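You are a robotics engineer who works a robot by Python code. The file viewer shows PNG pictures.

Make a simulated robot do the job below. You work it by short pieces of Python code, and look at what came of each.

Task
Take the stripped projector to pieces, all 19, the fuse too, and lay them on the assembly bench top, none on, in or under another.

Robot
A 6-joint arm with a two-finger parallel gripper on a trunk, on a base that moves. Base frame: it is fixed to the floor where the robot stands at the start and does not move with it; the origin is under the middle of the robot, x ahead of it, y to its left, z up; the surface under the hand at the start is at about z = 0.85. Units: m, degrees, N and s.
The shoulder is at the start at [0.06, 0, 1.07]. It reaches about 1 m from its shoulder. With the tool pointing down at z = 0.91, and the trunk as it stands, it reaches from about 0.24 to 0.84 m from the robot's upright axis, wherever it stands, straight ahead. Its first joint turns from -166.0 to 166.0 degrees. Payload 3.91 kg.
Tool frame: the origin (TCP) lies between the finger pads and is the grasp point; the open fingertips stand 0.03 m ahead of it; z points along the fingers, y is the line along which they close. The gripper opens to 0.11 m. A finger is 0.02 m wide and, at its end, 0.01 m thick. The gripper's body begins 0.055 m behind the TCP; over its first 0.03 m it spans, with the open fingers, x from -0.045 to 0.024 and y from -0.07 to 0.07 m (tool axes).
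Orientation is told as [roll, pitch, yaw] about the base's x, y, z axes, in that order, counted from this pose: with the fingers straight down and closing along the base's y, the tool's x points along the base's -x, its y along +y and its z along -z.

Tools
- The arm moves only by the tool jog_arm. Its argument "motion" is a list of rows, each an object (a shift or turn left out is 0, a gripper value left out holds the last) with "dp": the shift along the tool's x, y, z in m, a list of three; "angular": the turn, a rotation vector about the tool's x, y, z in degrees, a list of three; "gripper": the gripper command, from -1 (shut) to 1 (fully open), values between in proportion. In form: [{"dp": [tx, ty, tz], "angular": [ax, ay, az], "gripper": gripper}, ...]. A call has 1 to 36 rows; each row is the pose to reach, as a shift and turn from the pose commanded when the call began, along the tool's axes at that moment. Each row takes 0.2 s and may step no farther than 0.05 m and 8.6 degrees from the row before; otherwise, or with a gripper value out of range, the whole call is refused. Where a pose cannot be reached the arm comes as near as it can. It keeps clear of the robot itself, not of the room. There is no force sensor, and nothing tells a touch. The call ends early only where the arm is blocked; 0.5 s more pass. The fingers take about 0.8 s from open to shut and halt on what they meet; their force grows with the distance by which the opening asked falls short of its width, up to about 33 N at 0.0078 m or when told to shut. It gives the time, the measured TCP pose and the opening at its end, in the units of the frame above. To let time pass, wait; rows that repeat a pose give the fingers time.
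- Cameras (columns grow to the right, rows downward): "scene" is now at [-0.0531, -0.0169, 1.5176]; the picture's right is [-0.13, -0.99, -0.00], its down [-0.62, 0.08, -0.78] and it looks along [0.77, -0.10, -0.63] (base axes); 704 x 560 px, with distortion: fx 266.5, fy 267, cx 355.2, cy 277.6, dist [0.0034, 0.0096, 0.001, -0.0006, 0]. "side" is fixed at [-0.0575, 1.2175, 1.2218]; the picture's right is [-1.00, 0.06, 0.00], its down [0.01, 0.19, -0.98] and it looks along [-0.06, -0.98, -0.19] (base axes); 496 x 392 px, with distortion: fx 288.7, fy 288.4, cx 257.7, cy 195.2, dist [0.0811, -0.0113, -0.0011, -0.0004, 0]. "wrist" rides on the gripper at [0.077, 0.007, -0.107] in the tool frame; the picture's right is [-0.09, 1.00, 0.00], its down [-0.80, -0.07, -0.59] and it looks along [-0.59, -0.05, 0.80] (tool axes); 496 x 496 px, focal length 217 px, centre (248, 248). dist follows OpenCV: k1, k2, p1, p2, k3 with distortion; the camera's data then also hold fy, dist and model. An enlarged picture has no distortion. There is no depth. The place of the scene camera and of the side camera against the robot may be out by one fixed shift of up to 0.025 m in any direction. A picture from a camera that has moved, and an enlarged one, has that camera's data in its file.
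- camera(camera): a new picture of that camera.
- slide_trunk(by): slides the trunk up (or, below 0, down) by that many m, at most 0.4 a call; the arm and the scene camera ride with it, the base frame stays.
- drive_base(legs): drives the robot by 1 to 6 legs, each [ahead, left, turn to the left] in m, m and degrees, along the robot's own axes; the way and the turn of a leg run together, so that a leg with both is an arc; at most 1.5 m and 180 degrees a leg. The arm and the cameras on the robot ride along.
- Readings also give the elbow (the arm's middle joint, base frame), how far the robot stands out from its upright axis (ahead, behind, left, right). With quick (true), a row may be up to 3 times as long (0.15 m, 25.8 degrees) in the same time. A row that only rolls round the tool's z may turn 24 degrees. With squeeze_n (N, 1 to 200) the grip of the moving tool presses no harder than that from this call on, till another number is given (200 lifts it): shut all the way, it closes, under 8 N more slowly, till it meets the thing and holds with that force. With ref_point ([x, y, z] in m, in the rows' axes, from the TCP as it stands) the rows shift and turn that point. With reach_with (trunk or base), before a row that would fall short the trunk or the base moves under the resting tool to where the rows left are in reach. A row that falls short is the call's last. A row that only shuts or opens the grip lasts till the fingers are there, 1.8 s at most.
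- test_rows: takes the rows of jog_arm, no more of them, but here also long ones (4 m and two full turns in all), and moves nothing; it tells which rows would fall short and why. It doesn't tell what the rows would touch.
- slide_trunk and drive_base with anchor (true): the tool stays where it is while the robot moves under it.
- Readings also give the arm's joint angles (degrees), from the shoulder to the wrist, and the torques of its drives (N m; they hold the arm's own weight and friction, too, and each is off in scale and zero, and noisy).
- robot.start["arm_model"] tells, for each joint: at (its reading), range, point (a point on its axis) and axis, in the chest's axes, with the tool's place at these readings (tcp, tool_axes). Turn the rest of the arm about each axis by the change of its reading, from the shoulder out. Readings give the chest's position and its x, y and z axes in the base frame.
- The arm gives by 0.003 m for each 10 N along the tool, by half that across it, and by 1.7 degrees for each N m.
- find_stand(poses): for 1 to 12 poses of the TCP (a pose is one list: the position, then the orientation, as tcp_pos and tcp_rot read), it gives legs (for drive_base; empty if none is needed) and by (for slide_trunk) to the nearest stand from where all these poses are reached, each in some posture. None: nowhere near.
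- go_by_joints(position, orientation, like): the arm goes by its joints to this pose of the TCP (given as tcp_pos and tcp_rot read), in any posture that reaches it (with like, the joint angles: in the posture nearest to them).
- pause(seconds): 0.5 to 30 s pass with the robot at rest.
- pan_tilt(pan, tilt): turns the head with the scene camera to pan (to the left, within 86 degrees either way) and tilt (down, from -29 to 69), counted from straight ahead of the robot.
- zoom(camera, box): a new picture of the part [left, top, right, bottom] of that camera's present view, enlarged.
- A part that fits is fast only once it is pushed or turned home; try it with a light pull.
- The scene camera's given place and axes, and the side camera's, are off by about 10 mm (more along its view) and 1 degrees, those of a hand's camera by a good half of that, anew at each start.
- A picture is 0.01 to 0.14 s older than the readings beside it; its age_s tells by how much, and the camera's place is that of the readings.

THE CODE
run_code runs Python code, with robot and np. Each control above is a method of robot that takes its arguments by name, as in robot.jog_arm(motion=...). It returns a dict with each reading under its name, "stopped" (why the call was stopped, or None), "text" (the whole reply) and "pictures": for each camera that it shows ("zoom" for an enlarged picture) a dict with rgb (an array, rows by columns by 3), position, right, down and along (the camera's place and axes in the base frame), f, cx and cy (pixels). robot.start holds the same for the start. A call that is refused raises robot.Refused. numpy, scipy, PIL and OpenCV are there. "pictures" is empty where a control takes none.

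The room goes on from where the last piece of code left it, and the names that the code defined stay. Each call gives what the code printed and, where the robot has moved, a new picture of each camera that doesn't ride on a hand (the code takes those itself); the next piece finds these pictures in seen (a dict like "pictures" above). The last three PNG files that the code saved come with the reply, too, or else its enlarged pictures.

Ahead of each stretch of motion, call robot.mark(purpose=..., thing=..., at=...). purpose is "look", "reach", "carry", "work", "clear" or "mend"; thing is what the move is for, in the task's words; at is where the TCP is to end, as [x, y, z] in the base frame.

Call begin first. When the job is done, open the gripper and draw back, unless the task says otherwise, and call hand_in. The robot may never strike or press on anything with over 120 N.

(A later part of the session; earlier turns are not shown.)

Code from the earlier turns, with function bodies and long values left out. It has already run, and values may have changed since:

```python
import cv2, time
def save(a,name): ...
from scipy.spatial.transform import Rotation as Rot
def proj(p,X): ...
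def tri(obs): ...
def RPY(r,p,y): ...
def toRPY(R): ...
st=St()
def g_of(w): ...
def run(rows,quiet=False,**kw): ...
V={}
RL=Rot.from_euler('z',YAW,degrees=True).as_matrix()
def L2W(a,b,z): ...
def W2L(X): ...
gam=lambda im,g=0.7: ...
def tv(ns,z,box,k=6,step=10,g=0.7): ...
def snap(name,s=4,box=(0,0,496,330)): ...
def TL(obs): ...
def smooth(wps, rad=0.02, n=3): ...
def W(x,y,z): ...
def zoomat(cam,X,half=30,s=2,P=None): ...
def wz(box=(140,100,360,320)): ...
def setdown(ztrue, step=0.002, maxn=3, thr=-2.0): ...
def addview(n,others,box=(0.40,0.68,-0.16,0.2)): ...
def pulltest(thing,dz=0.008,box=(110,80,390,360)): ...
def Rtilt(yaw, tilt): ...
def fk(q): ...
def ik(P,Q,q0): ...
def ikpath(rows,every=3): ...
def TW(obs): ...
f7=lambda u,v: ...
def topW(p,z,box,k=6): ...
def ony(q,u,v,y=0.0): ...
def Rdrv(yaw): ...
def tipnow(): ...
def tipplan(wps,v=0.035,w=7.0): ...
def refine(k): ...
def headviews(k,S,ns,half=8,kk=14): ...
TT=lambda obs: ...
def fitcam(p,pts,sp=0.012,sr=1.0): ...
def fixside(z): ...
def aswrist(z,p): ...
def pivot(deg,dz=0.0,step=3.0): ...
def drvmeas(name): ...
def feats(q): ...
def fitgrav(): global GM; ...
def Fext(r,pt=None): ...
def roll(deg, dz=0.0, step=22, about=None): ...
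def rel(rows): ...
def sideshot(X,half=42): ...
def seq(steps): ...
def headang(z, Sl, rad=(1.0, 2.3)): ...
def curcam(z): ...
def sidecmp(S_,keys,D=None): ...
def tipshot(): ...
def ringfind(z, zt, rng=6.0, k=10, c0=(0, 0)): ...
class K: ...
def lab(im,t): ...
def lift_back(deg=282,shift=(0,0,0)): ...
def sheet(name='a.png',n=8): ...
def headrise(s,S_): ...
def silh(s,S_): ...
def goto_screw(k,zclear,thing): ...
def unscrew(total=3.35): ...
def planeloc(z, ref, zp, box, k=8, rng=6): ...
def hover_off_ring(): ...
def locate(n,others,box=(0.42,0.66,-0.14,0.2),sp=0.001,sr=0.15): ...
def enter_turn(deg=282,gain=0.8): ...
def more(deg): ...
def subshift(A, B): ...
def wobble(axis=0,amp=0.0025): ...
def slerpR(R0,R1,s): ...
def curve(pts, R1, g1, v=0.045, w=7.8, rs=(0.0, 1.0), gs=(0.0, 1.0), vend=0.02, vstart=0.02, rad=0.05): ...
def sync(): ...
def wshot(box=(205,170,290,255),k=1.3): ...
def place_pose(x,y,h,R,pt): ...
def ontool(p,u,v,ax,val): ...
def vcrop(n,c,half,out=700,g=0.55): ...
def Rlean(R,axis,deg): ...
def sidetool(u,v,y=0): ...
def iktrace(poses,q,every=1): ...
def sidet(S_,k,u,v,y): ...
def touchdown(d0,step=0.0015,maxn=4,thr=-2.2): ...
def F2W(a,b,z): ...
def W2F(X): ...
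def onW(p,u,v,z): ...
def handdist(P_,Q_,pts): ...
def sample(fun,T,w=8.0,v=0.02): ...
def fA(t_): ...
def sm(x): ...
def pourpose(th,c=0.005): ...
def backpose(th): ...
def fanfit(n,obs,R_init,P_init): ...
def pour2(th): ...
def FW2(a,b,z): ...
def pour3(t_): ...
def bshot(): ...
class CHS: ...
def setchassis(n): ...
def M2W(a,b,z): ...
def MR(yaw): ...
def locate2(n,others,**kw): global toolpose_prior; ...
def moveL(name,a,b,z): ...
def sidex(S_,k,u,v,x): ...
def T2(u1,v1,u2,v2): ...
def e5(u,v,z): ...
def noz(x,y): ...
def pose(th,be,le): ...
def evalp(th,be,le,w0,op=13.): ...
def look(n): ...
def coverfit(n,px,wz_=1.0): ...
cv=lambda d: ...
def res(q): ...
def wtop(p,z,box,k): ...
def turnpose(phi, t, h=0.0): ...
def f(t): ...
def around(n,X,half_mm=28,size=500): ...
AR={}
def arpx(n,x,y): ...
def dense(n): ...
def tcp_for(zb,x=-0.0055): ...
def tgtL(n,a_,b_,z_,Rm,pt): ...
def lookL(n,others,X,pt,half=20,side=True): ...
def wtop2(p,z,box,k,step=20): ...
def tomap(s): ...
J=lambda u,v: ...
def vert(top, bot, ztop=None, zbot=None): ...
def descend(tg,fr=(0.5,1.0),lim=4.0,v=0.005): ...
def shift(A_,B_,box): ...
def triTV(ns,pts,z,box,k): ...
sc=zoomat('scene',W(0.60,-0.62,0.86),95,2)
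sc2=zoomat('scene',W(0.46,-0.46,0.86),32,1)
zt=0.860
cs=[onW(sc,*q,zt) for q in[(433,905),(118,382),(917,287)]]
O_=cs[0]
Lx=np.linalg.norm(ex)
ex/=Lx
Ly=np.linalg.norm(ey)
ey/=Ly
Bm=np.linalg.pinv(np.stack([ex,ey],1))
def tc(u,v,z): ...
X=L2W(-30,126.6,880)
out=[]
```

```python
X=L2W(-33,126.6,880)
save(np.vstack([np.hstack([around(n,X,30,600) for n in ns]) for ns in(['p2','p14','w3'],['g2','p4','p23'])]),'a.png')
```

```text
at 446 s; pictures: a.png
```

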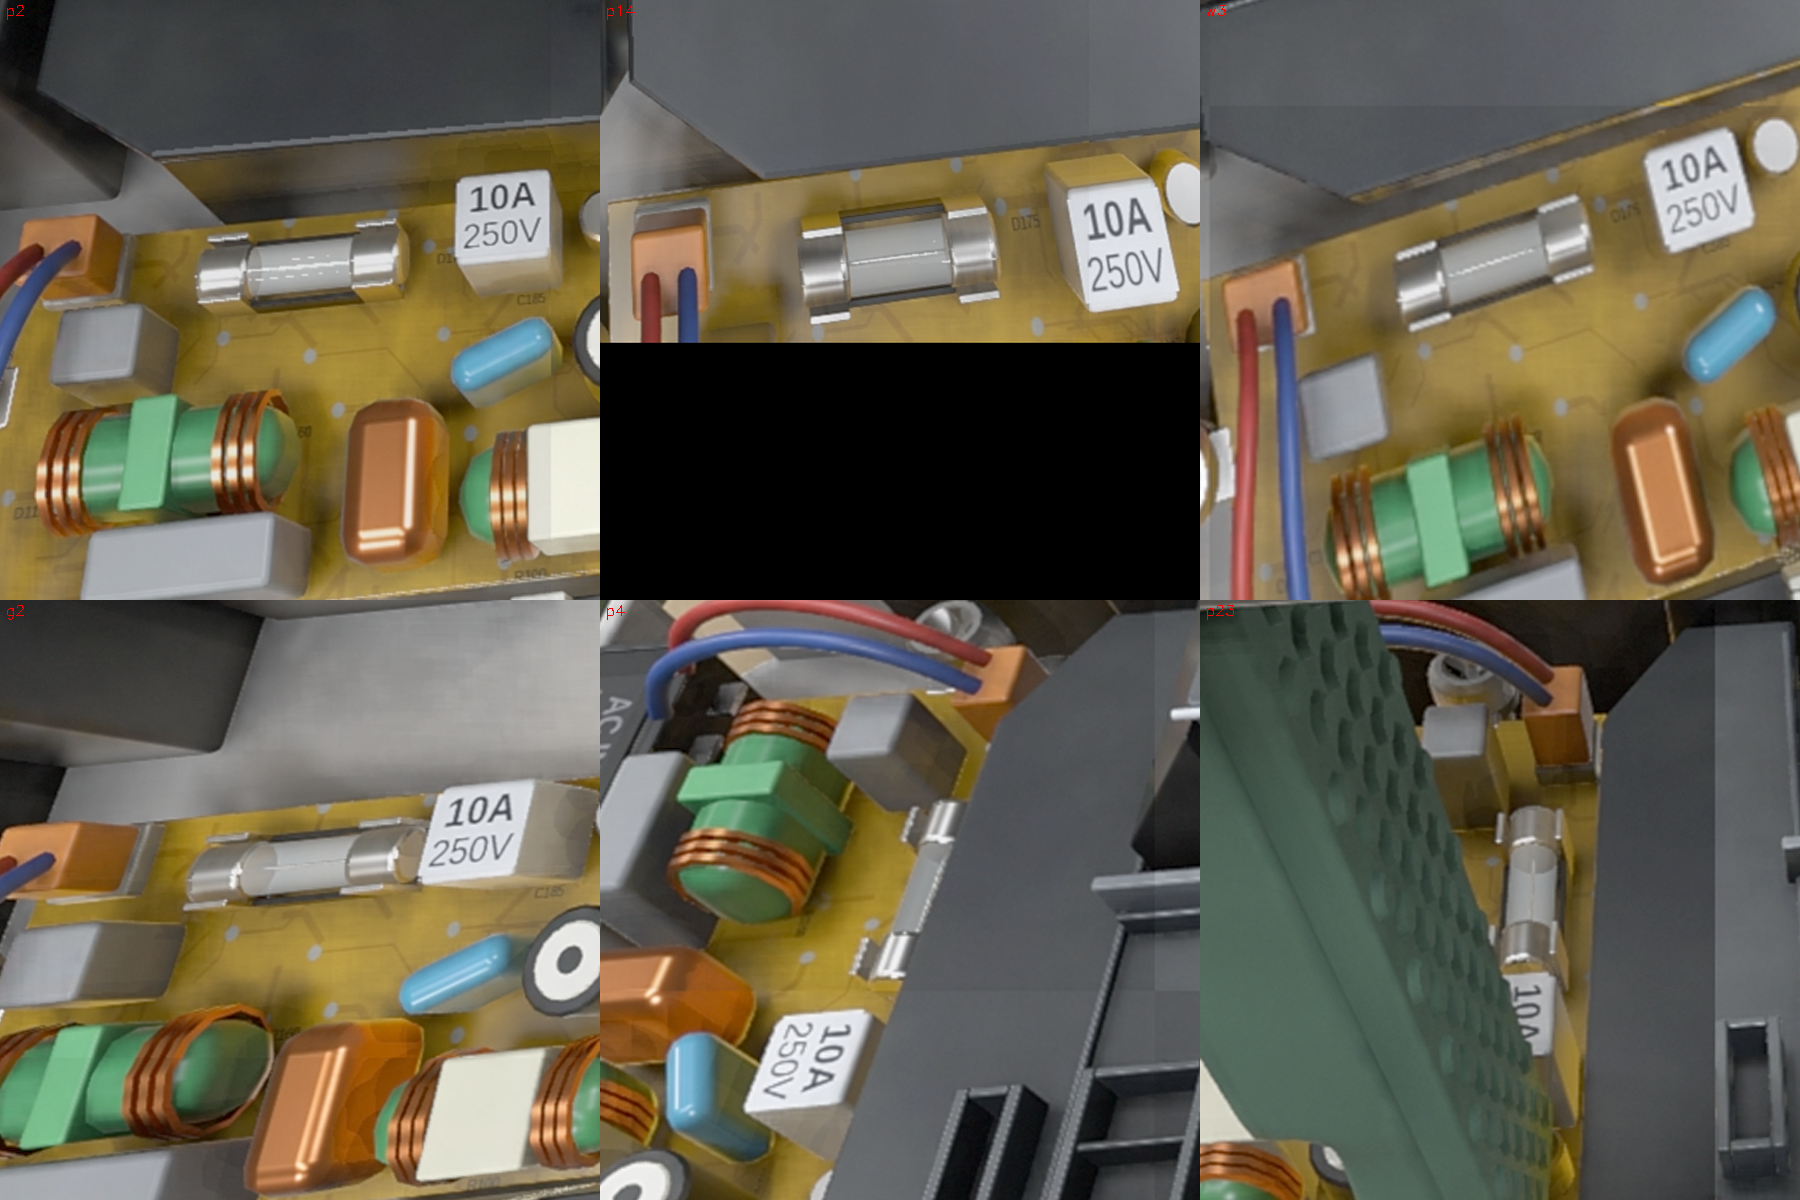

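```python
def T(**kw):
    X,e=tri([arpx(n,*q) for n,q in kw.items()]); return np.round(W2L(X),1),np.round(np.array(e)*1000,1)
print('clip RL',*T(p2=(228,237),p14=(823,231),w3=(1416,252),g2=(229,838)))
print('clip RR',*T(p2=(376,223),p14=(966,211),w3=(1557,203),g2=(381,821)))
print('clip FL',*T(p2=(220,306),p14=(830,318),w3=(1428,321),g2=(206,906),p4=(908,826)))
print('clip FR',*T(p2=(372,290),p14=(979,296),w3=(1570,270),g2=(362,889),p4=(858,958)))
print('green plate RR',*T(p2=(178,396),w3=(1450,455),g2=(88,1027),p4=(771,790)))
print('green plate FR',*T(p2=(163,507),w3=(1468,580),g2=(48,1143),p4=(680,799)))
print('grey FR',*T(p2=(120,385),w3=(1388,440),g2=(68,1000),p4=(828,755)))
print('10A FL',*T(p2=(458,260),p14=(1090,311),w3=(1666,254),g2=(422,885)))
print('orange top R',*T(p2=(388,420),w3=(1650,430),g2=(318,1060)))
print('blue',*T(p2=(500,357),w3=(1728,334),g2=(455,975),p4=(688,1078)))
print('board edge',*T(p2=(291,224),p14=(856,175),w3=(1450,205),g2=(324,808)))
box=(-62,-12,95,160)
save(np.hstack([tv(['w3'],882,box,12,step=5),tv(['p2'],882,box,12,step=5)]),'a.png')
```

```text
clip RL [-27.  133.7 882.6] [0.1 0.  0.1 0.1]
clip RR [-26.9 119.  882.5] [0.1 0.1 0.  0.1]
clip FL [-33.1 133.8 882.4] [0.4 0.  0.3 0.2 0.1]
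clip FR [-32.9 119.  882.4] [0.4 0.1 0.5 0.1 0.2]
green plate RR [-42.6 134.2 890.1] [0.4 0.4 0.6 0.5]
green plate FR [-51.4 134.4 889.7] [0.5 0.4 0.7 0.4]
grey FR [-40.4 139.9 887.3] [0.6 0.5 0.3 0.2]
10A FL [-33.4 109.5 888.6] [0.4 0.2 0.4 0.3]
orange top R [-46.4 115.3 887.6] [0.3 0.4 0.7]
blue [-41.3 105.7 886.2] [0.2 0.3 0.1 0.2]
board edge [-24.2 129.5 876.3] [0.2 0.1 0.2 0.1]
at 446 s; pictures: a.png
```

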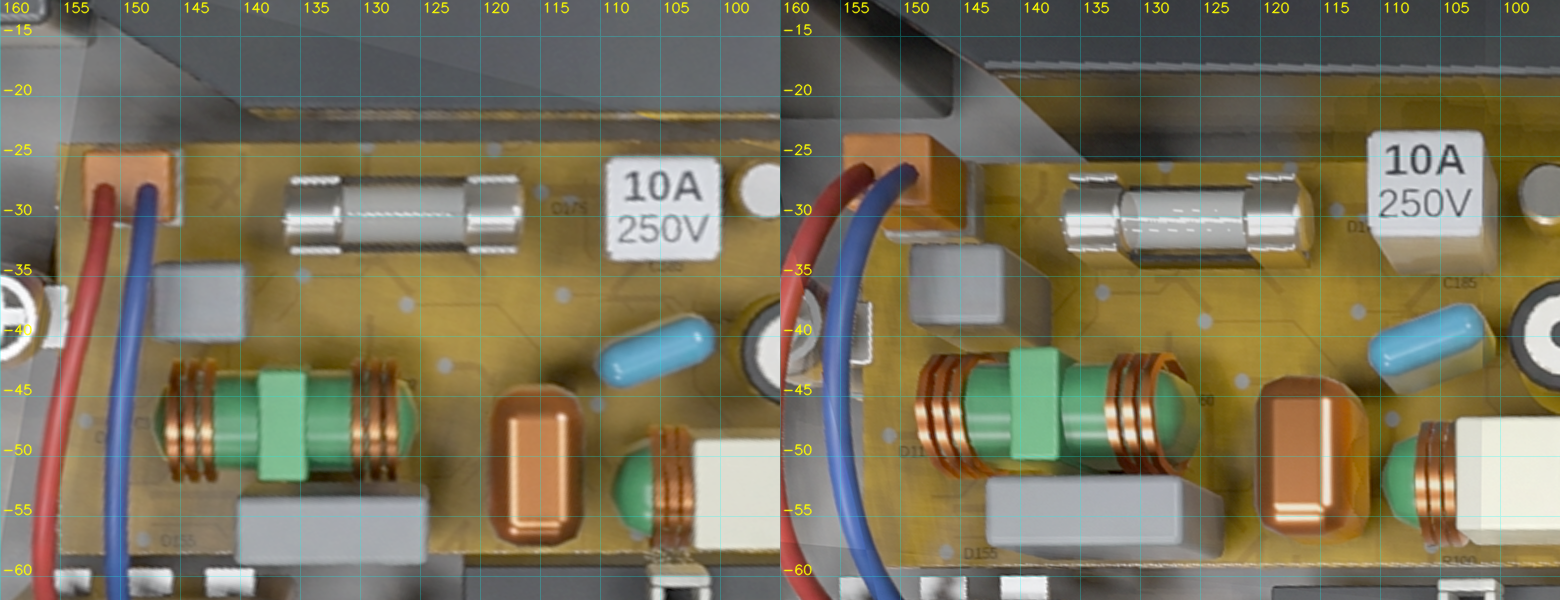

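```python
im=around('m0',V['m0']['tool'][0]+V['m0']['tool'][1]@np.array([0.01,0.045,0.005]),35,700)
P_,Q_=V['m0']['tool']; u0,v0,k,size=AR['m0']; w_=V['m0']['w']/2
for t in (0,5,10,15,20):
    for z in range(-50,31,10):
        u,v=proj(V['m0'],[P_+Q_@np.array([0.010,w_+t/1000,z/1000])])[0]; cv2.circle(im,(int(size/2+(u-u0)*k),int(size/2+(v-v0)*k)),2,(255,0,0),-1)
save(im,'b.png')
X=L2W(5,135,895)
save(np.hstack([around(n,X,45,600) for n in('g0','j1','w3')]),'a.png')
```

```text
at 446 s; pictures: b.png, a.png
```

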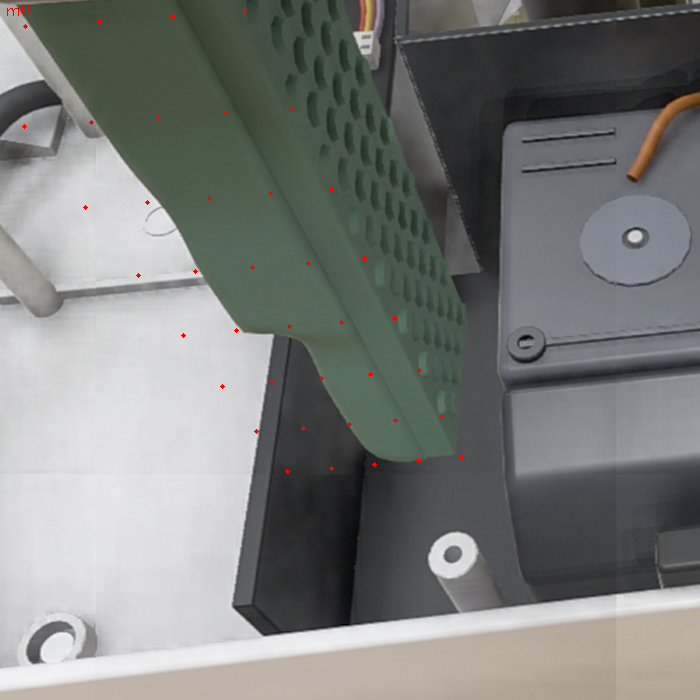

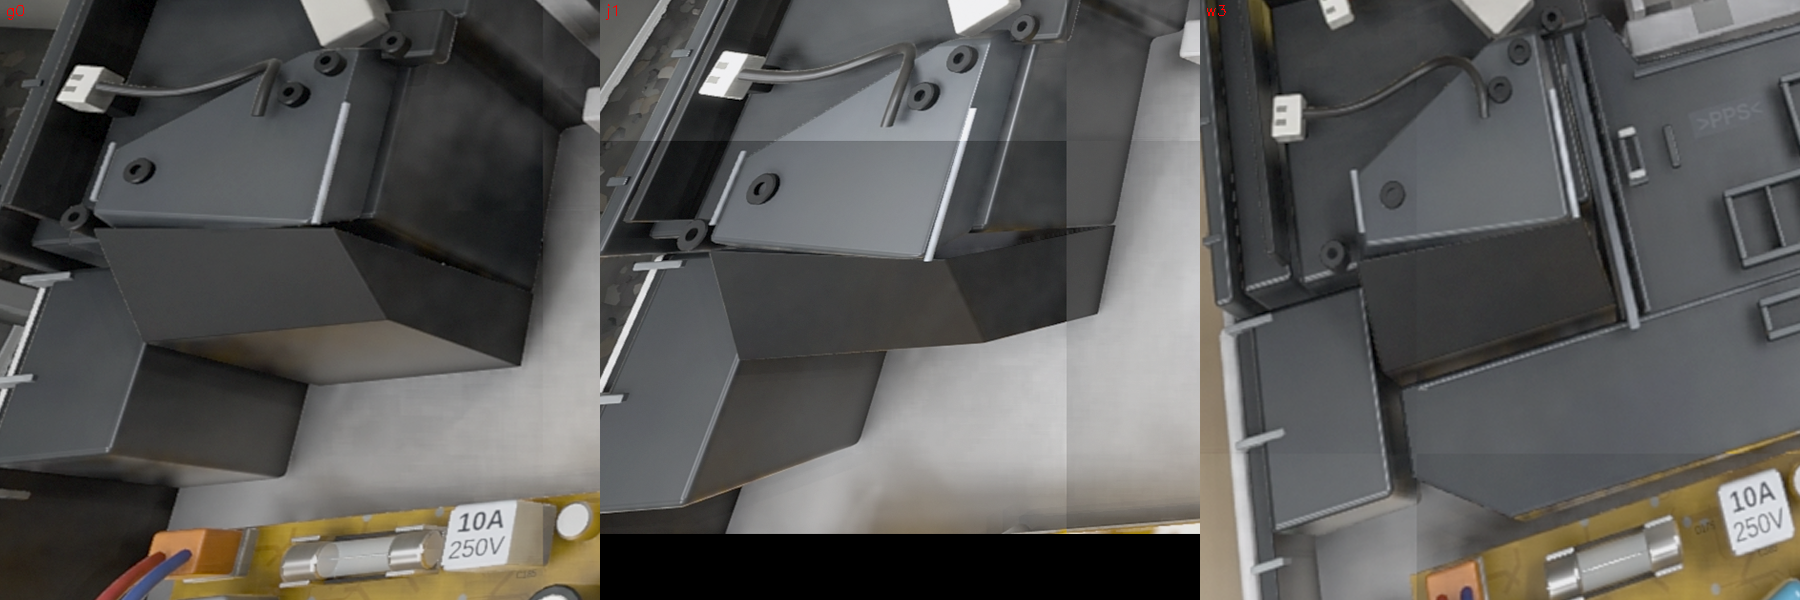

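```python
print(T(g0=(387,321),j1=(982,342)),T(g0=(334,229),j1=(946,261)),T(g0=(521,366),j1=(1099,313)),T(g0=(316,222),j1=(929,260),w3=(1576,216)),T(g0=(146,343),j1=(738,358)))
def fingerpts(w):
    pr=[(0,30),(3,30),(6.5,30),(9,27.5),(10,23),(10,13),(10,4),(14.5,2),(14.5,-10),(14.5,-20),(16.5,-30),(17,-50)]
    return np.array([[x,s*(w/2+t),z] for x in(-10,0,10) for s in(-1,1) for t,z in pr])
for lam in (15,20,24):
  for w in (8.4,):
    Q=Rlean(RPY(0,0,90),[0,1,0],lam); base=np.array([0,0,28.7]); Pts=(fingerpts(w)-base)@Q.T+[-30,122,880.5]
    fr=Pts[(Pts[:,2]<890.5)]; print(lam,w,'front most a',fr[:,0].min().round(1),'rear:',[tuple(q[[0,2]].round(1)) for q in Pts[:12]])
```

```text
(array([ -0.1, 119.6, 897.8]), array([0.1, 0.1])) (array([  9.6, 120.3, 912.1]), array([0., 0.])) (array([ -0.1, 118.5, 861.2]), array([0.1, 0.1])) (array([  9.9, 121.5, 914.3]), array([0.1, 0.1, 0.1])) (array([ -0.1, 153.9, 897.4]), array([0.2, 0.2]))
15 8.4 front most a -42.4 rear: [(np.float64(-26.3), np.float64(878.2)), (np.float64(-23.4), np.float64(877.4)), (np.float64(-20.0), np.float64(876.5)), (np.float64(-16.9), np.float64(878.2)), (np.float64(-14.8), np.float64(882.3)), (np.float64(-12.2), np.float64(892.0)), (np.float64(-9.9), np.float64(900.7)), (np.float64(-5.0), np.float64(901.5)), (np.float64(-1.9), np.float64(913.0)), (np.float64(0.7), np.float64(922.7)), (np.float64(5.2), np.float64(931.8)), (np.float64(10.8), np.float64(951.0))]
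20 8.4 front most a -42.0 rear: [(np.float64(-26.5), np.float64(877.8)), (np.float64(-23.7), np.float64(876.8)), (np.float64(-20.4), np.float64(875.6)), (np.float64(-17.2), np.float64(877.1)), (np.float64(-14.7), np.float64(881.0)), (np.float64(-11.3), np.float64(890.4)), (np.float64(-8.2), np.float64(898.9)), (np.float64(-3.3), np.float64(899.2)), (np.float64(0.8), np.float64(910.5)), (np.float64(4.2), np.float64(919.9)), (np.float64(9.5), np.float64(928.6)), (np.float64(16.8), np.float64(947.2))]
24 8.4 front most a -41.6 rear: [(np.float64(-26.7), np.float64(877.6)), (np.float64(-24.0), np.float64(876.4)), (np.float64(-20.8), np.float64(875.0)), (np.float64(-17.5), np.float64(876.2)), (np.float64(-14.7), np.float64(879.9)), (np.float64(-10.6), np.float64(889.1)), (np.float64(-7.0), np.float64(897.3)), (np.float64(-2.1), np.float64(897.3)), (np.float64(2.8), np.float64(908.2)), (np.float64(6.9), np.float64(917.4)), (np.float64(12.8), np.float64(925.7)), (np.float64(21.4), np.float64(943.8))]
at 446 s; pictures: none, as the robot has not moved
```

```python
def mapR(Qm): return CHS.R.T@RL@Qm      # orientation given in map axes -> world
Qm=Rlean(RPY(0,0,90),[0,1,0],20); Rg=mapR(Qm); print(toRPY(Rg))
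FP=np.array([0,0,0.0287]); FU=(-30,122.5,880.5)
Pg=M2W(*FU)-Rg@FP
robot.mark(purpose='reach',thing='fuse',at=[float(x) for x in Pg])
hov=Pg-Rg[:,2]*0.022
rows=curve([st.p+[0,0,0.055],M2W(10,60,985),hov-Rg[:,2]*0.03,hov],Rg,g_of(0.009),rs=(0.2,0.8),gs=(0.18,0.55),v=0.04,vstart=0.01,vend=0.005,rad=0.025)
for r_ in rows: print(np.round(W2L(CHS.R@(r_[0]+r_[1][:,2]*0.03)+CHS.t),1),round((r_[2]+1)*55,1))
ikpath(rows,4)
```

```text
[ 20.       0.     100.1952]
[  82.3 -105.5  917. ] 79.0
[  81.  -102.6  945.4] 79.0
[ 66.7 -72.1 955.8] 64.9
[ 49.9 -38.1 955.7] 43.0
[ 33.1  -4.1 955.8] 21.2
[ 16.2  29.9 956. ] 9.0
[  1.2  64.2 952.7] 9.0
[ -7.6  96.8 939.9] 9.0
[-13.7 118.9 925. ] 9.0
[-19.9 122.5 908.4] 9.0
[-22.9 122.5 900. ] 9.0
0 [ 0.599 -0.087  0.947] [   2.   47.    0.   79.    0.   55. -101.]
4 [0.537 0.005 0.985] [ -8.  40.   0.  84.  -0.  65. -91.]
8 [0.475 0.118 0.953] [-23.  43.   0.  87.   5.  70. -80.]
10 [0.465 0.12  0.928] [-23.  45.   0.  89.   5.  66. -80.]
at 446 s; pictures: none, as the robot has not moved
```

```python
r=run(rows,squeeze_n=200)
lookL('n0',['g0','g2','p2','p1','w3','p23'],L2W(*FU),FP,half=30)
setchassis('n0')
```

```text
t 449.0 L [-14.  127.4 925.9] pos [0.4658, 0.1235, 0.9259] rot [20.1, 0.1, 100.6] w 0.0099 stop None 
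  err mm [ 0.7  3.3 -2.2] J [-23.6, 44.9, 0.0, 89.2, 4.8, 65.6, -79.6] T [1.6, -20.86, -0.09, -4.31, -0.69, 0.25, -0.03]
n0 [65, 38, 16, 26, 42, 64] shift [ 0.7  1.2 -0. ] [-0.02 -0.03 -0.49] tool L [-11.  126.8 925.4] [20.12  0.08 99.02] cmd L [-15.2 124.2 928.1]
target in tool [ 4.3  2.4 48.7]
chassis turned 1.48 centre moved [-1.1  1.6 -0. ]
at 449 s; pictures: scene, side, b.png, a.png
```

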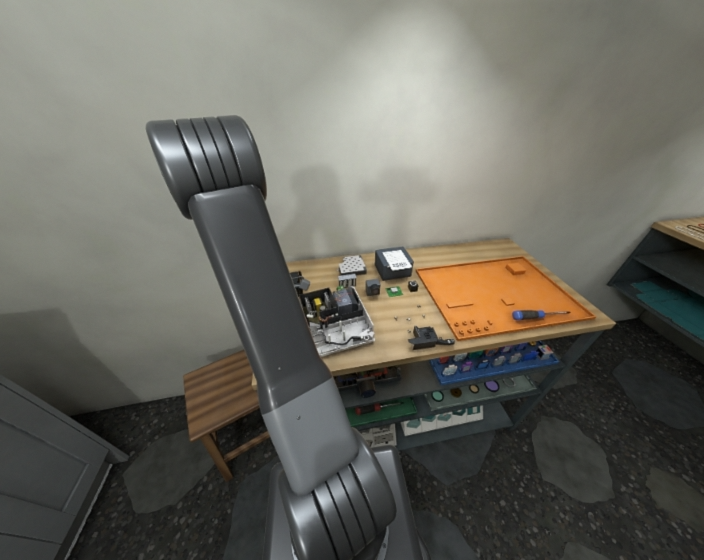

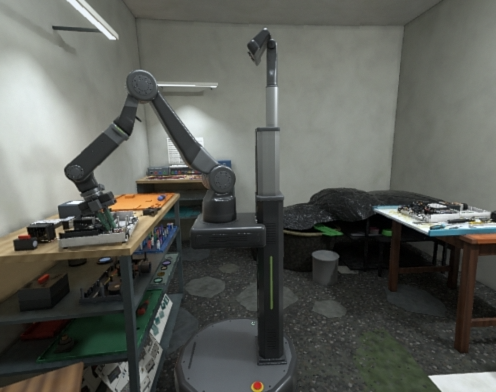

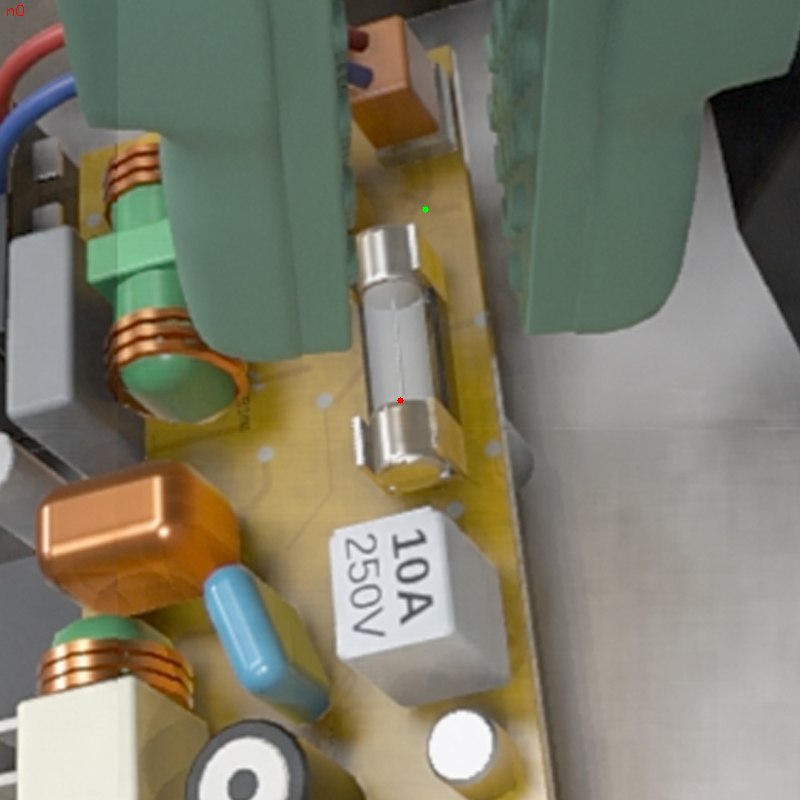

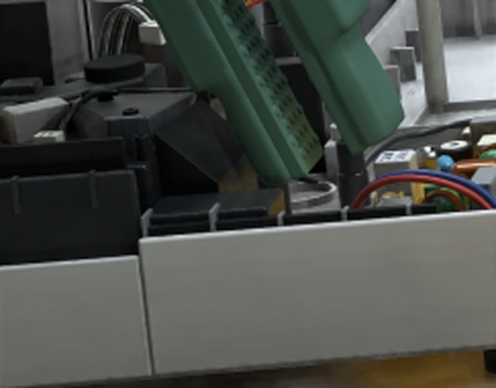

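```python
def servo(n,Xm,pt):
    # command that brings the tool point pt onto map point Xm, from view n
    P_,Q_=V[n]['tool']; return st.p+CHS.R.T@(Xm-(P_+Q_@np.array(pt)))
Rg=mapR(Qm)
tg=servo('n0',L2W(*FU),[0,0.0005,0.0365]); d=tg-st.p; ax=Rg[:,2]; da=ax*(d@ax)
r0=st.last
r=run([(st.p+(d-da)+da*0.3,Rg,st.g),(st.p+(d-da)+da*0.7,Rg,st.g),(tg,Rg,st.g)]); print(Fext(r))
lookL('n1',['n0','g2','p2','p23'],L2W(*FU),FP,half=22,side=False)
```

```text
t 450.0 L [-19.7 123.7 915.7] pos [0.4608, 0.119, 0.9157] rot [20.2, 0.2, 101.0] w 0.0099 stop None 
  err mm [ 0.7  4.2 -1.7] J [-23.4, 45.6, 0.0, 90.4, 4.6, 63.8, -80.3] T [0.26, -21.46, 0.18, -4.34, -0.68, 0.31, 0.11]
(array([-0.1,  0. ,  0.9]), -0.44)
n1 [425, 44, 12, 59] shift [ 0.3 -0.2  0.4] [ 0.07 -0.   -0.01] tool L [-16.4 123.  915.5] [20.16  0.07 99.48] cmd L [-21.  119.7 917.4]
target in tool [ 0.4  0.7 37.6]
at 450 s; pictures: scene, side, b.png
```

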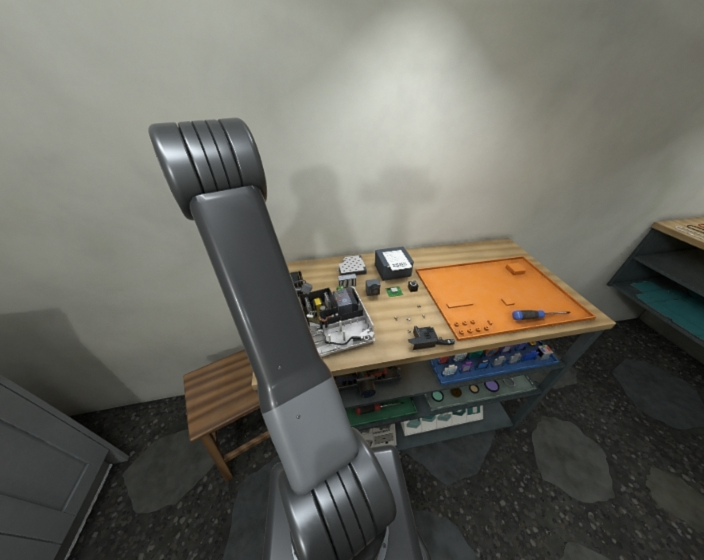

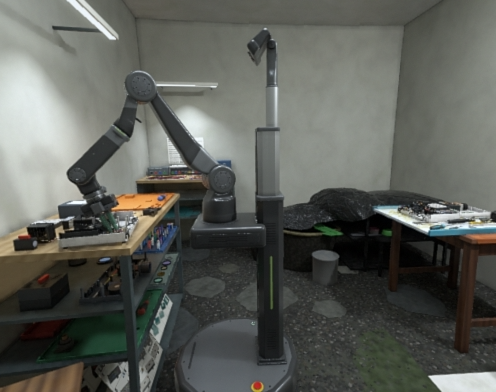

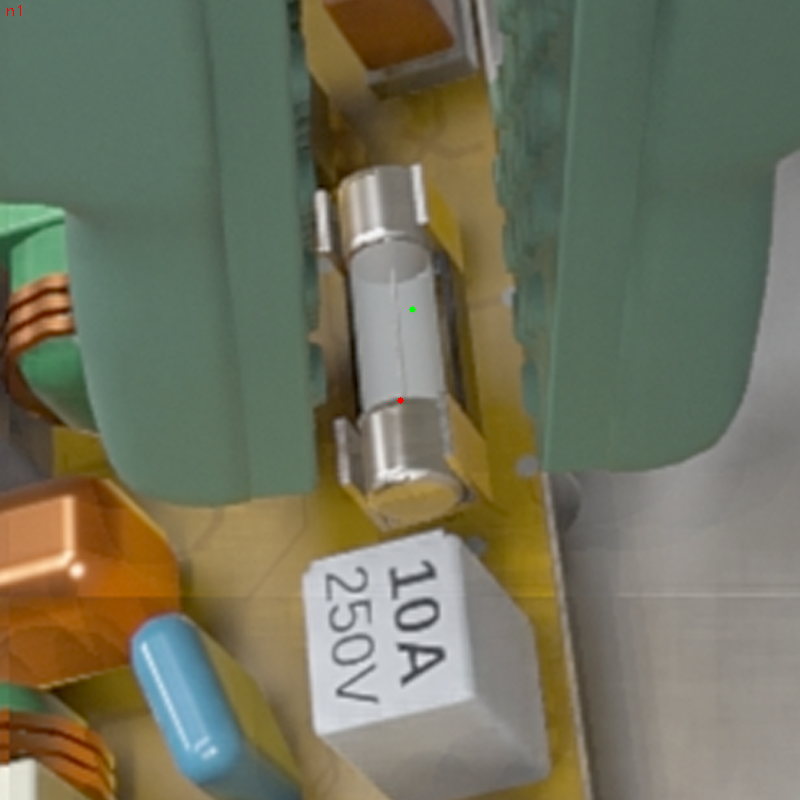

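```python
tg=servo('n1',L2W(*FU),[0,0.0011,0.0287])
ok=descend(tg,(0.4,0.72,1.0),lim=3.0,v=0.004)
lookL('n2',['n1','n0','g2'],L2W(*FU),FP,half=22,side=False)
```

```text
z 0.9115 Fext [-0.2 -0.7  0.5] dF [-0.1 -0.6 -0.5]
  z 0.9086 Fext [-0.3 -1.3 -0.9] dF [-0.1 -1.  -2. ]
  z 0.9084 Fext [-1.5 -4.1 -9.2] dF [ -1.4  -3.9 -10.1]
n2 [446, 323, 44] shift [-0.1 -0.   0.4] [0.06 0.07 0.06] tool L [-16.9 121.  909.7] [20.13  0.04 99.49] cmd L [-23.7 119.3 908.9]
target in tool [-1.6  2.3 31.9]
at 452 s; pictures: scene, side, b.png
```

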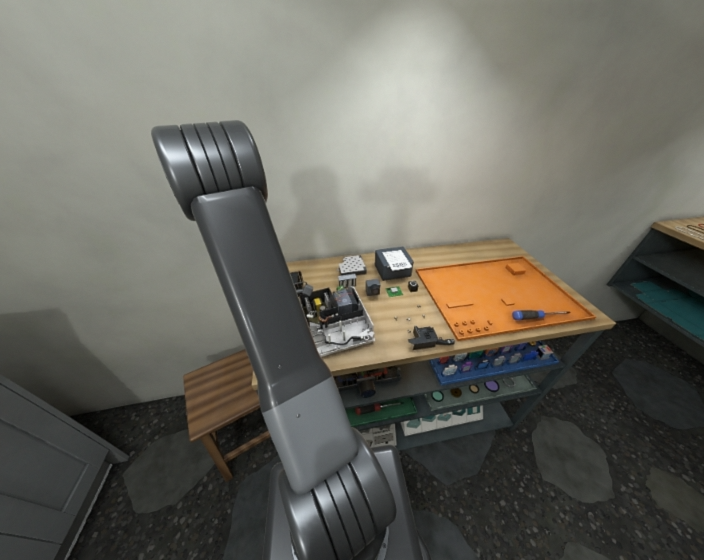

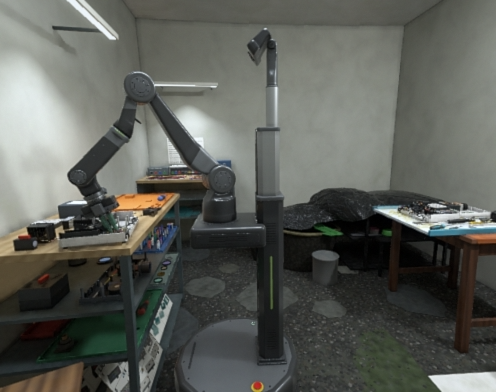

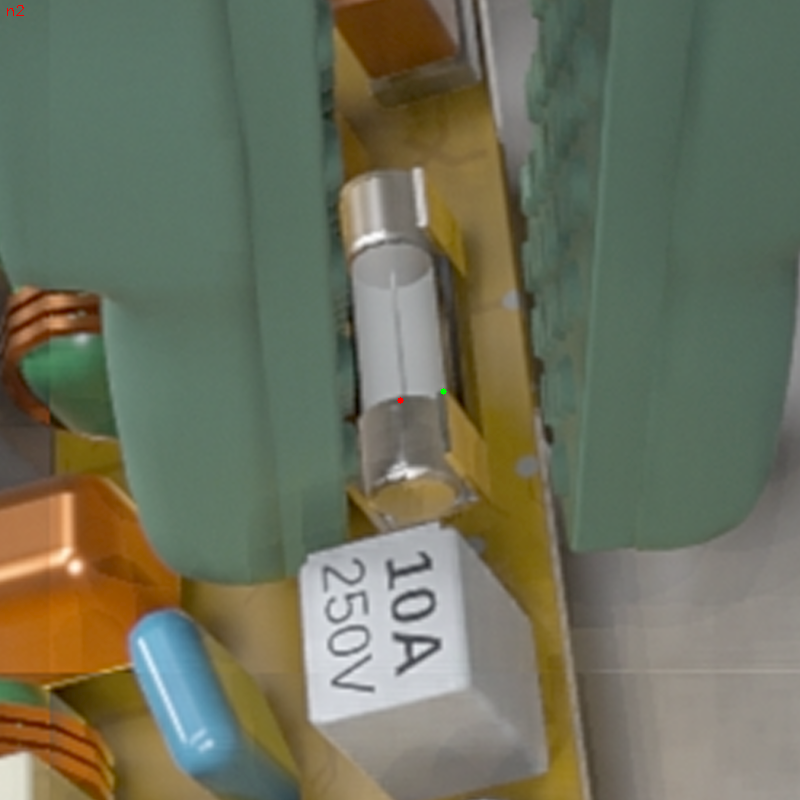

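```python
robot.mark(purpose='mend',thing='fuse',at=[float(x) for x in Pg])
ax=st.R[:,2]; ay=st.R[:,1]; axx=st.R[:,0]
p0=st.p.copy()
r=run([(p0-ax*0.004,st.R,st.g),(p0-ax*0.0048+ay*0.0012-axx*0.0008,st.R,st.g)]); print(Fext(r))
lookL('n3',['n2','n1','n0'],L2W(*FU),FP,half=22,side=False)
```

```text
t 452.4 L [-22.  120.8 913.4] pos [0.459, 0.1157, 0.9134] rot [20.2, 0.2, 101.0] w 0.0098 stop None 
  err mm [ 1.1  0.9 -0.4] J [-23.3, 45.7, 0.0, 90.8, 4.6, 63.2, -80.5] T [0.39, -20.09, 0.78, -4.1, -0.59, 0.22, 0.09]
(array([-0.3, -0.1, -1.4]), -0.46)
n3 [452, 368, 327] shift [ 0.3  0.6 -0.2] [ 0.05 -0.    0.  ] tool L [-18.4 121.6 912.8] [20.15  0.08 99.48] cmd L [-23.2 120.1 913.8]
target in tool [-1.  -0.2 34.3]
at 452 s; pictures: scene, side, b.png
```

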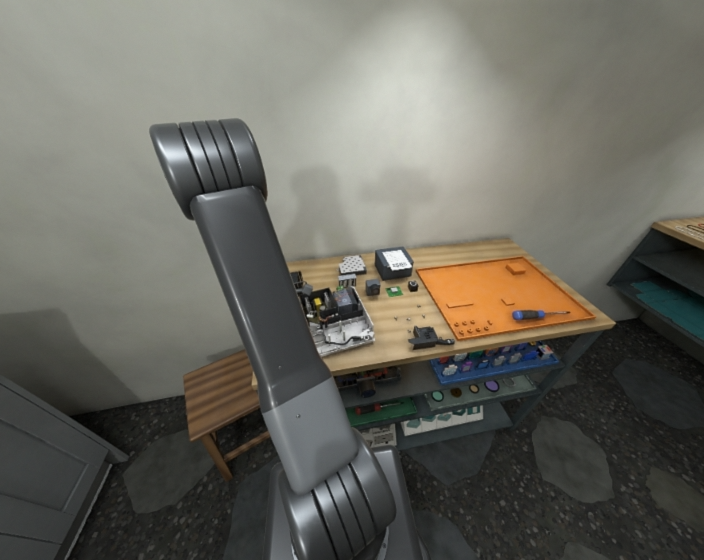

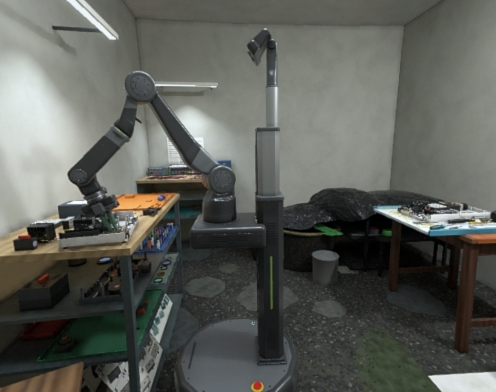

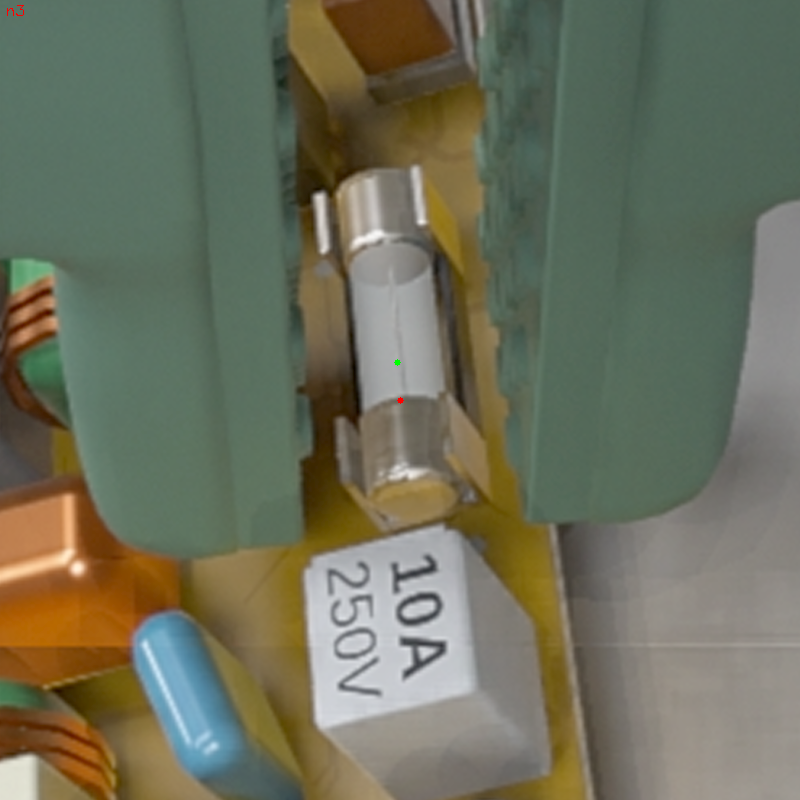

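```python
tg=servo('n3',L2W(*FU),[-0.0006,0.0003,0.0292])
ok=descend(tg,(0.45,0.75,1.0),lim=3.0,v=0.004)
lookL('n4',['n3','n2','n1'],L2W(*FU),FP,half=22,side=False)
```

```text
z 0.9133 Fext [-1.9 -1.3 -6.3] dF [-1.7 -1.1 -4.6]
n4 [10, 458, 333] shift [ 0.3  0.7 -0.3] [-0.01  0.06  0.03] tool L [-18.1 121.9 912.6] [20.22  0.12 99.54] cmd L [-23.8 120.2 911.6]
target in tool [-0.8  0.1 34.2]
at 453 s; pictures: scene, side, b.png
```

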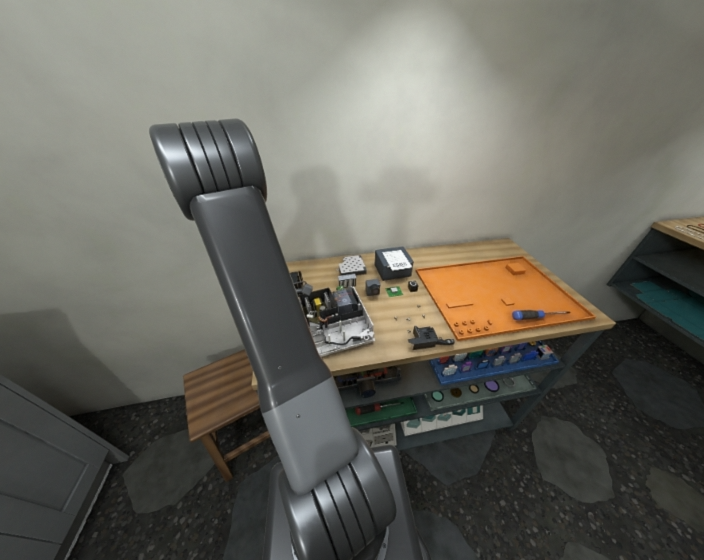

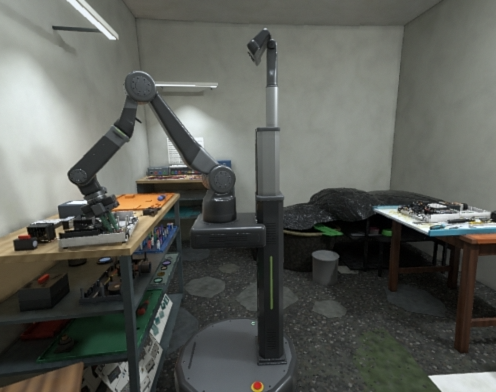

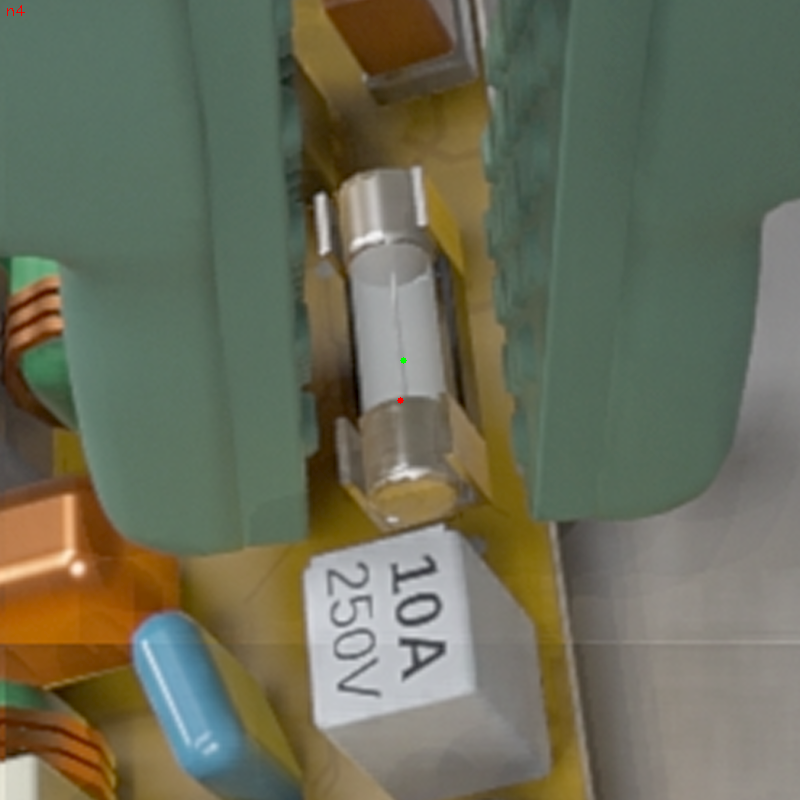

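```python
from scipy.spatial import ConvexHull
def boxd(P,lo,hi):
    d=np.maximum(np.array(lo)-P,P-np.array(hi)); return np.linalg.norm(np.maximum(d,0),axis=1)+np.minimum(d.max(1),0)
def coild(P):
    rr=np.hypot(P[:,0]+47,P[:,2]-884)-5.6; db=126.6-P[:,1]
    d=np.stack([rr,db],1); cyl=np.linalg.norm(np.maximum(d,0),axis=1)+np.minimum(d.max(1),0)
    cap=np.linalg.norm(P-[-47,129.3,884],axis=1)-4.4
    return np.minimum(np.minimum(cyl,cap),boxd(P,(-52,134.2,876),(-42.4,138.6,890.2)))
def blockd(P):
    d=np.stack([-0.1-P[:,0],118.5-P[:,1],((P[:,2]-897.8)*9.7-(P[:,0]+0.1)*14.3)/17.3,P[:,2]-914.5],1); return np.linalg.norm(np.maximum(d,0),axis=1)+np.minimum(d.max(1),0)
OB=dict(coil=coild,orange=lambda P:boxd(P,(-57,111.5,876),(-44,119,888)),tenA=lambda P:boxd(P,(-33.6,100,876),(-24.9,109.6,888.7)),blue=lambda P:boxd(P,(-44,100.5,876),(-38.5,110.5,886.5)),
 grey=lambda P:boxd(P,(-40.4,139.7,876),(-34,147.3,887.3)),board=lambda P:boxd(P,(-58,58,870),(-24,155,876.3)),block=blockd)
EXT=1.2
def fcloud(yf,yr):
    pts=[]
    xs=np.linspace(-10,10,41)
    for s,y0 in((1,yf),(-1,yr)):
        for t in np.linspace(0,10,11): pts+=[[x,s*(y0+t),30+EXT] for x in xs]
        for z in np.linspace(5,30+EXT,27):
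            pts+=[[x,s*(y0+10),z] for x in xs[::2]]+[[x,s*(y0+t),z] for x in(-10,10) for t in(0,3,6)]
        for z in (3,-5,-15): pts+=[[x,s*(y0+14.5),z] for x in xs[::2]]
    return np.array(pts)
def fpose(lam,be): return Rlean(Rtilt(90,-be),[0,1,0],lam)
def fev(lam,be,bc,d,yf=3.5,yr=5.0,verbose=False):
    # bc: b of the lowest corner, d: its depth under the fuse's axis along the (untilted) finger
    Q=fpose(lam,be); u=np.array([-np.sin(np.radians(lam)),0,-np.cos(np.radians(lam))])
    C_=np.array([-30,bc,880.5])+u*d
    P=(fcloud(yf,yr)-[10,0,30+EXT])@Q.T+C_
    cl={k:f(P).min() for k,f in OB.items()}
    if verbose: print({k:round(v,1) for k,v in cl.items()})
    return min(cl.values())
res=[]
for lam in (12,15,18,21,24):
  for be in (10,15,20,25,30,35,40):
    for bc in (113,115,116,117,118,119,120,121):
        tb=np.tan(np.radians(be))
        for d in (1.0,1.5,2.0,2.5):
            lo=max(116.7,bc-d*tb); hi=bc+d/tb; dd=d-max(0,116.7-bc)*tb
            if hi-lo>=2.5 and dd>=0.9: res.append((round(fev(lam,be,bc,d),2),lam,be,bc,d,round(hi-lo,1)))
res.sort(reverse=True)
for r_ in res[:10]: print(r_)
for r_ in [x for x in res if x[4]>=2][:5]: print(r_)
```

```text
(np.float64(0.78), 21, 25, 119, 1.0, np.float64(2.6))
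(np.float64(0.78), 21, 25, 118, 1.0, np.float64(2.6))
(np.float64(0.78), 21, 20, 117, 1.0, np.float64(3.0))
(np.float64(0.64), 18, 40, 121, 1.5, np.float64(3.0))
(np.float64(0.64), 18, 40, 120, 1.5, np.float64(3.0))
(np.float64(0.64), 18, 40, 119, 1.5, np.float64(3.0))
(np.float64(0.64), 18, 40, 118, 1.5, np.float64(3.0))
(np.float64(0.64), 18, 35, 119, 1.5, np.float64(3.2))
(np.float64(0.64), 18, 35, 118, 1.5, np.float64(3.2))
(np.float64(0.64), 18, 30, 118, 1.5, np.float64(3.5))
(np.float64(0.44), 15, 40, 119, 2.0, np.float64(4.1))
(np.float64(0.44), 15, 40, 118, 2.0, np.float64(3.7))
(np.float64(0.44), 15, 35, 118, 2.0, np.float64(4.2))
(np.float64(0.44), 15, 35, 117, 2.0, np.float64(3.2))
(np.float64(0.44), 15, 30, 116, 2.0, np.float64(2.8))
at 453 s; pictures: none, as the robot has not moved
```

```python
tall=[L2W(a_,54.7+(a_-61)*0.037,923.5) for a_ in range(61,128,4)]+[L2W(46+6*np.cos(t),56.4+6*np.sin(t),907.5) for t in np.linspace(0,6.28,8)]+[L2W(a_,b_,914) for a_,b_ in[(10,121),(10,152),(38,121),(28,35),(36,47),(45,40),(50,35)]]+[L2W(*q,905) for q in[(-8.9,-41.5),(-47,-41.6),(-47.3,2.7),(70,110),(100,110)]]+[L2W(a_,b_,924) for a_,b_ in[(32,12),(33,-20),(34,-47)]]+[L2W(*q) for q in[(10,13,914),(5,3,913),(20,15,912),(60,125,912),(60,170,912)]]
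for lam,be,bc,d in[(21,20,117,1.0),(20,22,117,1.3),(20,25,118,1.3),(19,27,118,1.5),(18,30,118,1.5),(15,30,117,2.0)]:
    Q=fpose(lam,be); u=np.array([-np.sin(np.radians(lam)),0,-np.cos(np.radians(lam))]); C_=np.array([-30,bc,880.5])+u*d
    Pm=C_-Q@[10,-0.75,30+EXT]; print(lam,be,bc,d,handdist(L2W(*Pm),RL@Q,tall),end=' '); fev(lam,be,bc,d,verbose=True)
```

```text
21 20 117 1.0 (19, 0) {'coil': np.float64(0.8), 'orange': np.float64(1.0), 'tenA': np.float64(4.1), 'blue': np.float64(5.0), 'grey': np.float64(4.0), 'board': np.float64(0.8), 'block': np.float64(3.0)}
20 22 117 1.3 (17, 0) {'coil': np.float64(0.7), 'orange': np.float64(0.9), 'tenA': np.float64(3.5), 'blue': np.float64(4.6), 'grey': np.float64(4.3), 'board': np.float64(0.6), 'block': np.float64(3.7)}
20 25 118 1.3 (13, 0) {'coil': np.float64(0.8), 'orange': np.float64(0.9), 'tenA': np.float64(3.9), 'blue': np.float64(5.1), 'grey': np.float64(4.2), 'board': np.float64(0.6), 'block': np.float64(3.7)}
19 27 118 1.5 (10, 0) {'coil': np.float64(0.7), 'orange': np.float64(0.7), 'tenA': np.float64(3.4), 'blue': np.float64(4.7), 'grey': np.float64(4.6), 'board': np.float64(0.5), 'block': np.float64(4.4)}
18 30 118 1.5 (7, 0) {'coil': np.float64(0.9), 'orange': np.float64(0.7), 'tenA': np.float64(2.7), 'blue': np.float64(4.2), 'grey': np.float64(5.5), 'board': np.float64(0.6), 'block': np.float64(5.3)}
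15 30 117 2.0 (10, 0) {'coil': np.float64(0.3), 'orange': np.float64(0.4), 'tenA': np.float64(1.6), 'blue': np.float64(2.8), 'grey': np.float64(5.9), 'board': np.float64(0.5), 'block': np.float64(7.5)}
at 453 s; pictures: none, as the robot has not moved
```

```python
Qm=fpose(20,25); Rg=mapR(Qm); um=np.array([-np.sin(np.radians(20)),0,-np.cos(np.radians(20))])
CPt=np.array([0.010,0.00145,0.030+EXT/1000])
def Cm_(d,bc=117.5): return L2W(*(np.array([-30,bc,880.5])+um*d))
P_,Q_=V['n4']['tool']; 
offs=st.p+np.array([0.0006,0,0.0018])-CHS.R.T@(P_-CHS.t)    # command minus true place, without the press
print(offs)
def cmd_for(d,bc=117.5): return CHS.R.T@(Cm_(d,bc)-CHS.t)-Rg@CPt+offs
c0=st.p+st.R@CPt; c1=cmd_for(-5.5)+Rg@CPt; uw=CHS.R.T@RL@um; R_0=st.R.copy()
def f(t):
    Q=slerpR(R_0,Rg,np.clip((t-0.15)/0.85,0,1)); c=c0+(c1-c0)*t-uw*0.007*np.sin(np.pi*min(1,t*1.0))**0.7
    return c-Q@CPt,Q,st.g
rows=sample(f,1.0,w=5,v=0.012); print(len(rows))
r=run(rows); print(Fext(r))
def lookF(n,others):
    p=snap(n); locate2(n,others); P_,Q_=p['tool']; X=L2W(*FU); im=around(n,X,22,800); u0,v0,k,size=AR[n]
    for Y,c in[(L2W(-30,121.5,880.5),(255,0,0)),(L2W(-30,131.5,880.5),(255,0,0)),(P_+Q_@CPt,(0,255,0))]:
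        u,v=proj(p,[Y])[0]; cv2.circle(im,(int(size/2+(u-u0)*k),int(size/2+(v-v0)*k)),3,c,-1)
    save(im,'b.png'); c=np.array(W2L(P_+Q_@CPt))-[-30,0,880.5]; 
    print('corner: b %.1f depth %.1f toward front %.1f'%(c[1],c@um,c@[um[2],0,-um[0]]))
lookF('n5',['n4','n0','g2','p23','d1','b1'])
```

```text
[-0.0014 -0.0025  0.0008]
6
t 454.6 L [-19.8 113.  917.1] pos [0.4624, 0.1084, 0.9171] rot [21.8, -23.6, 91.8] w 0.0099 stop None 
  err mm [0.6 1.4 0.6] J [-11.0, 46.5, 0.0, 88.2, 27.4, 67.6, -101.2] T [1.22, -20.24, 0.43, -4.44, -0.25, 0.34, 0.0]
(array([-0.2, -0.6, -0.2]), -0.54)
n5 [38, 39, 26, 51, 18, 13] shift [ 0.2 -0.7 -1. ] [-0.05 -0.09 -0.  ] tool L [-16.6 112.3 915.6] [ 21.71 -23.61  90.38] cmd L [-20.6 111.7 916.5]
corner: b 116.5 depth -5.1 toward front 0.8
at 455 s; pictures: scene, side, b.png
```

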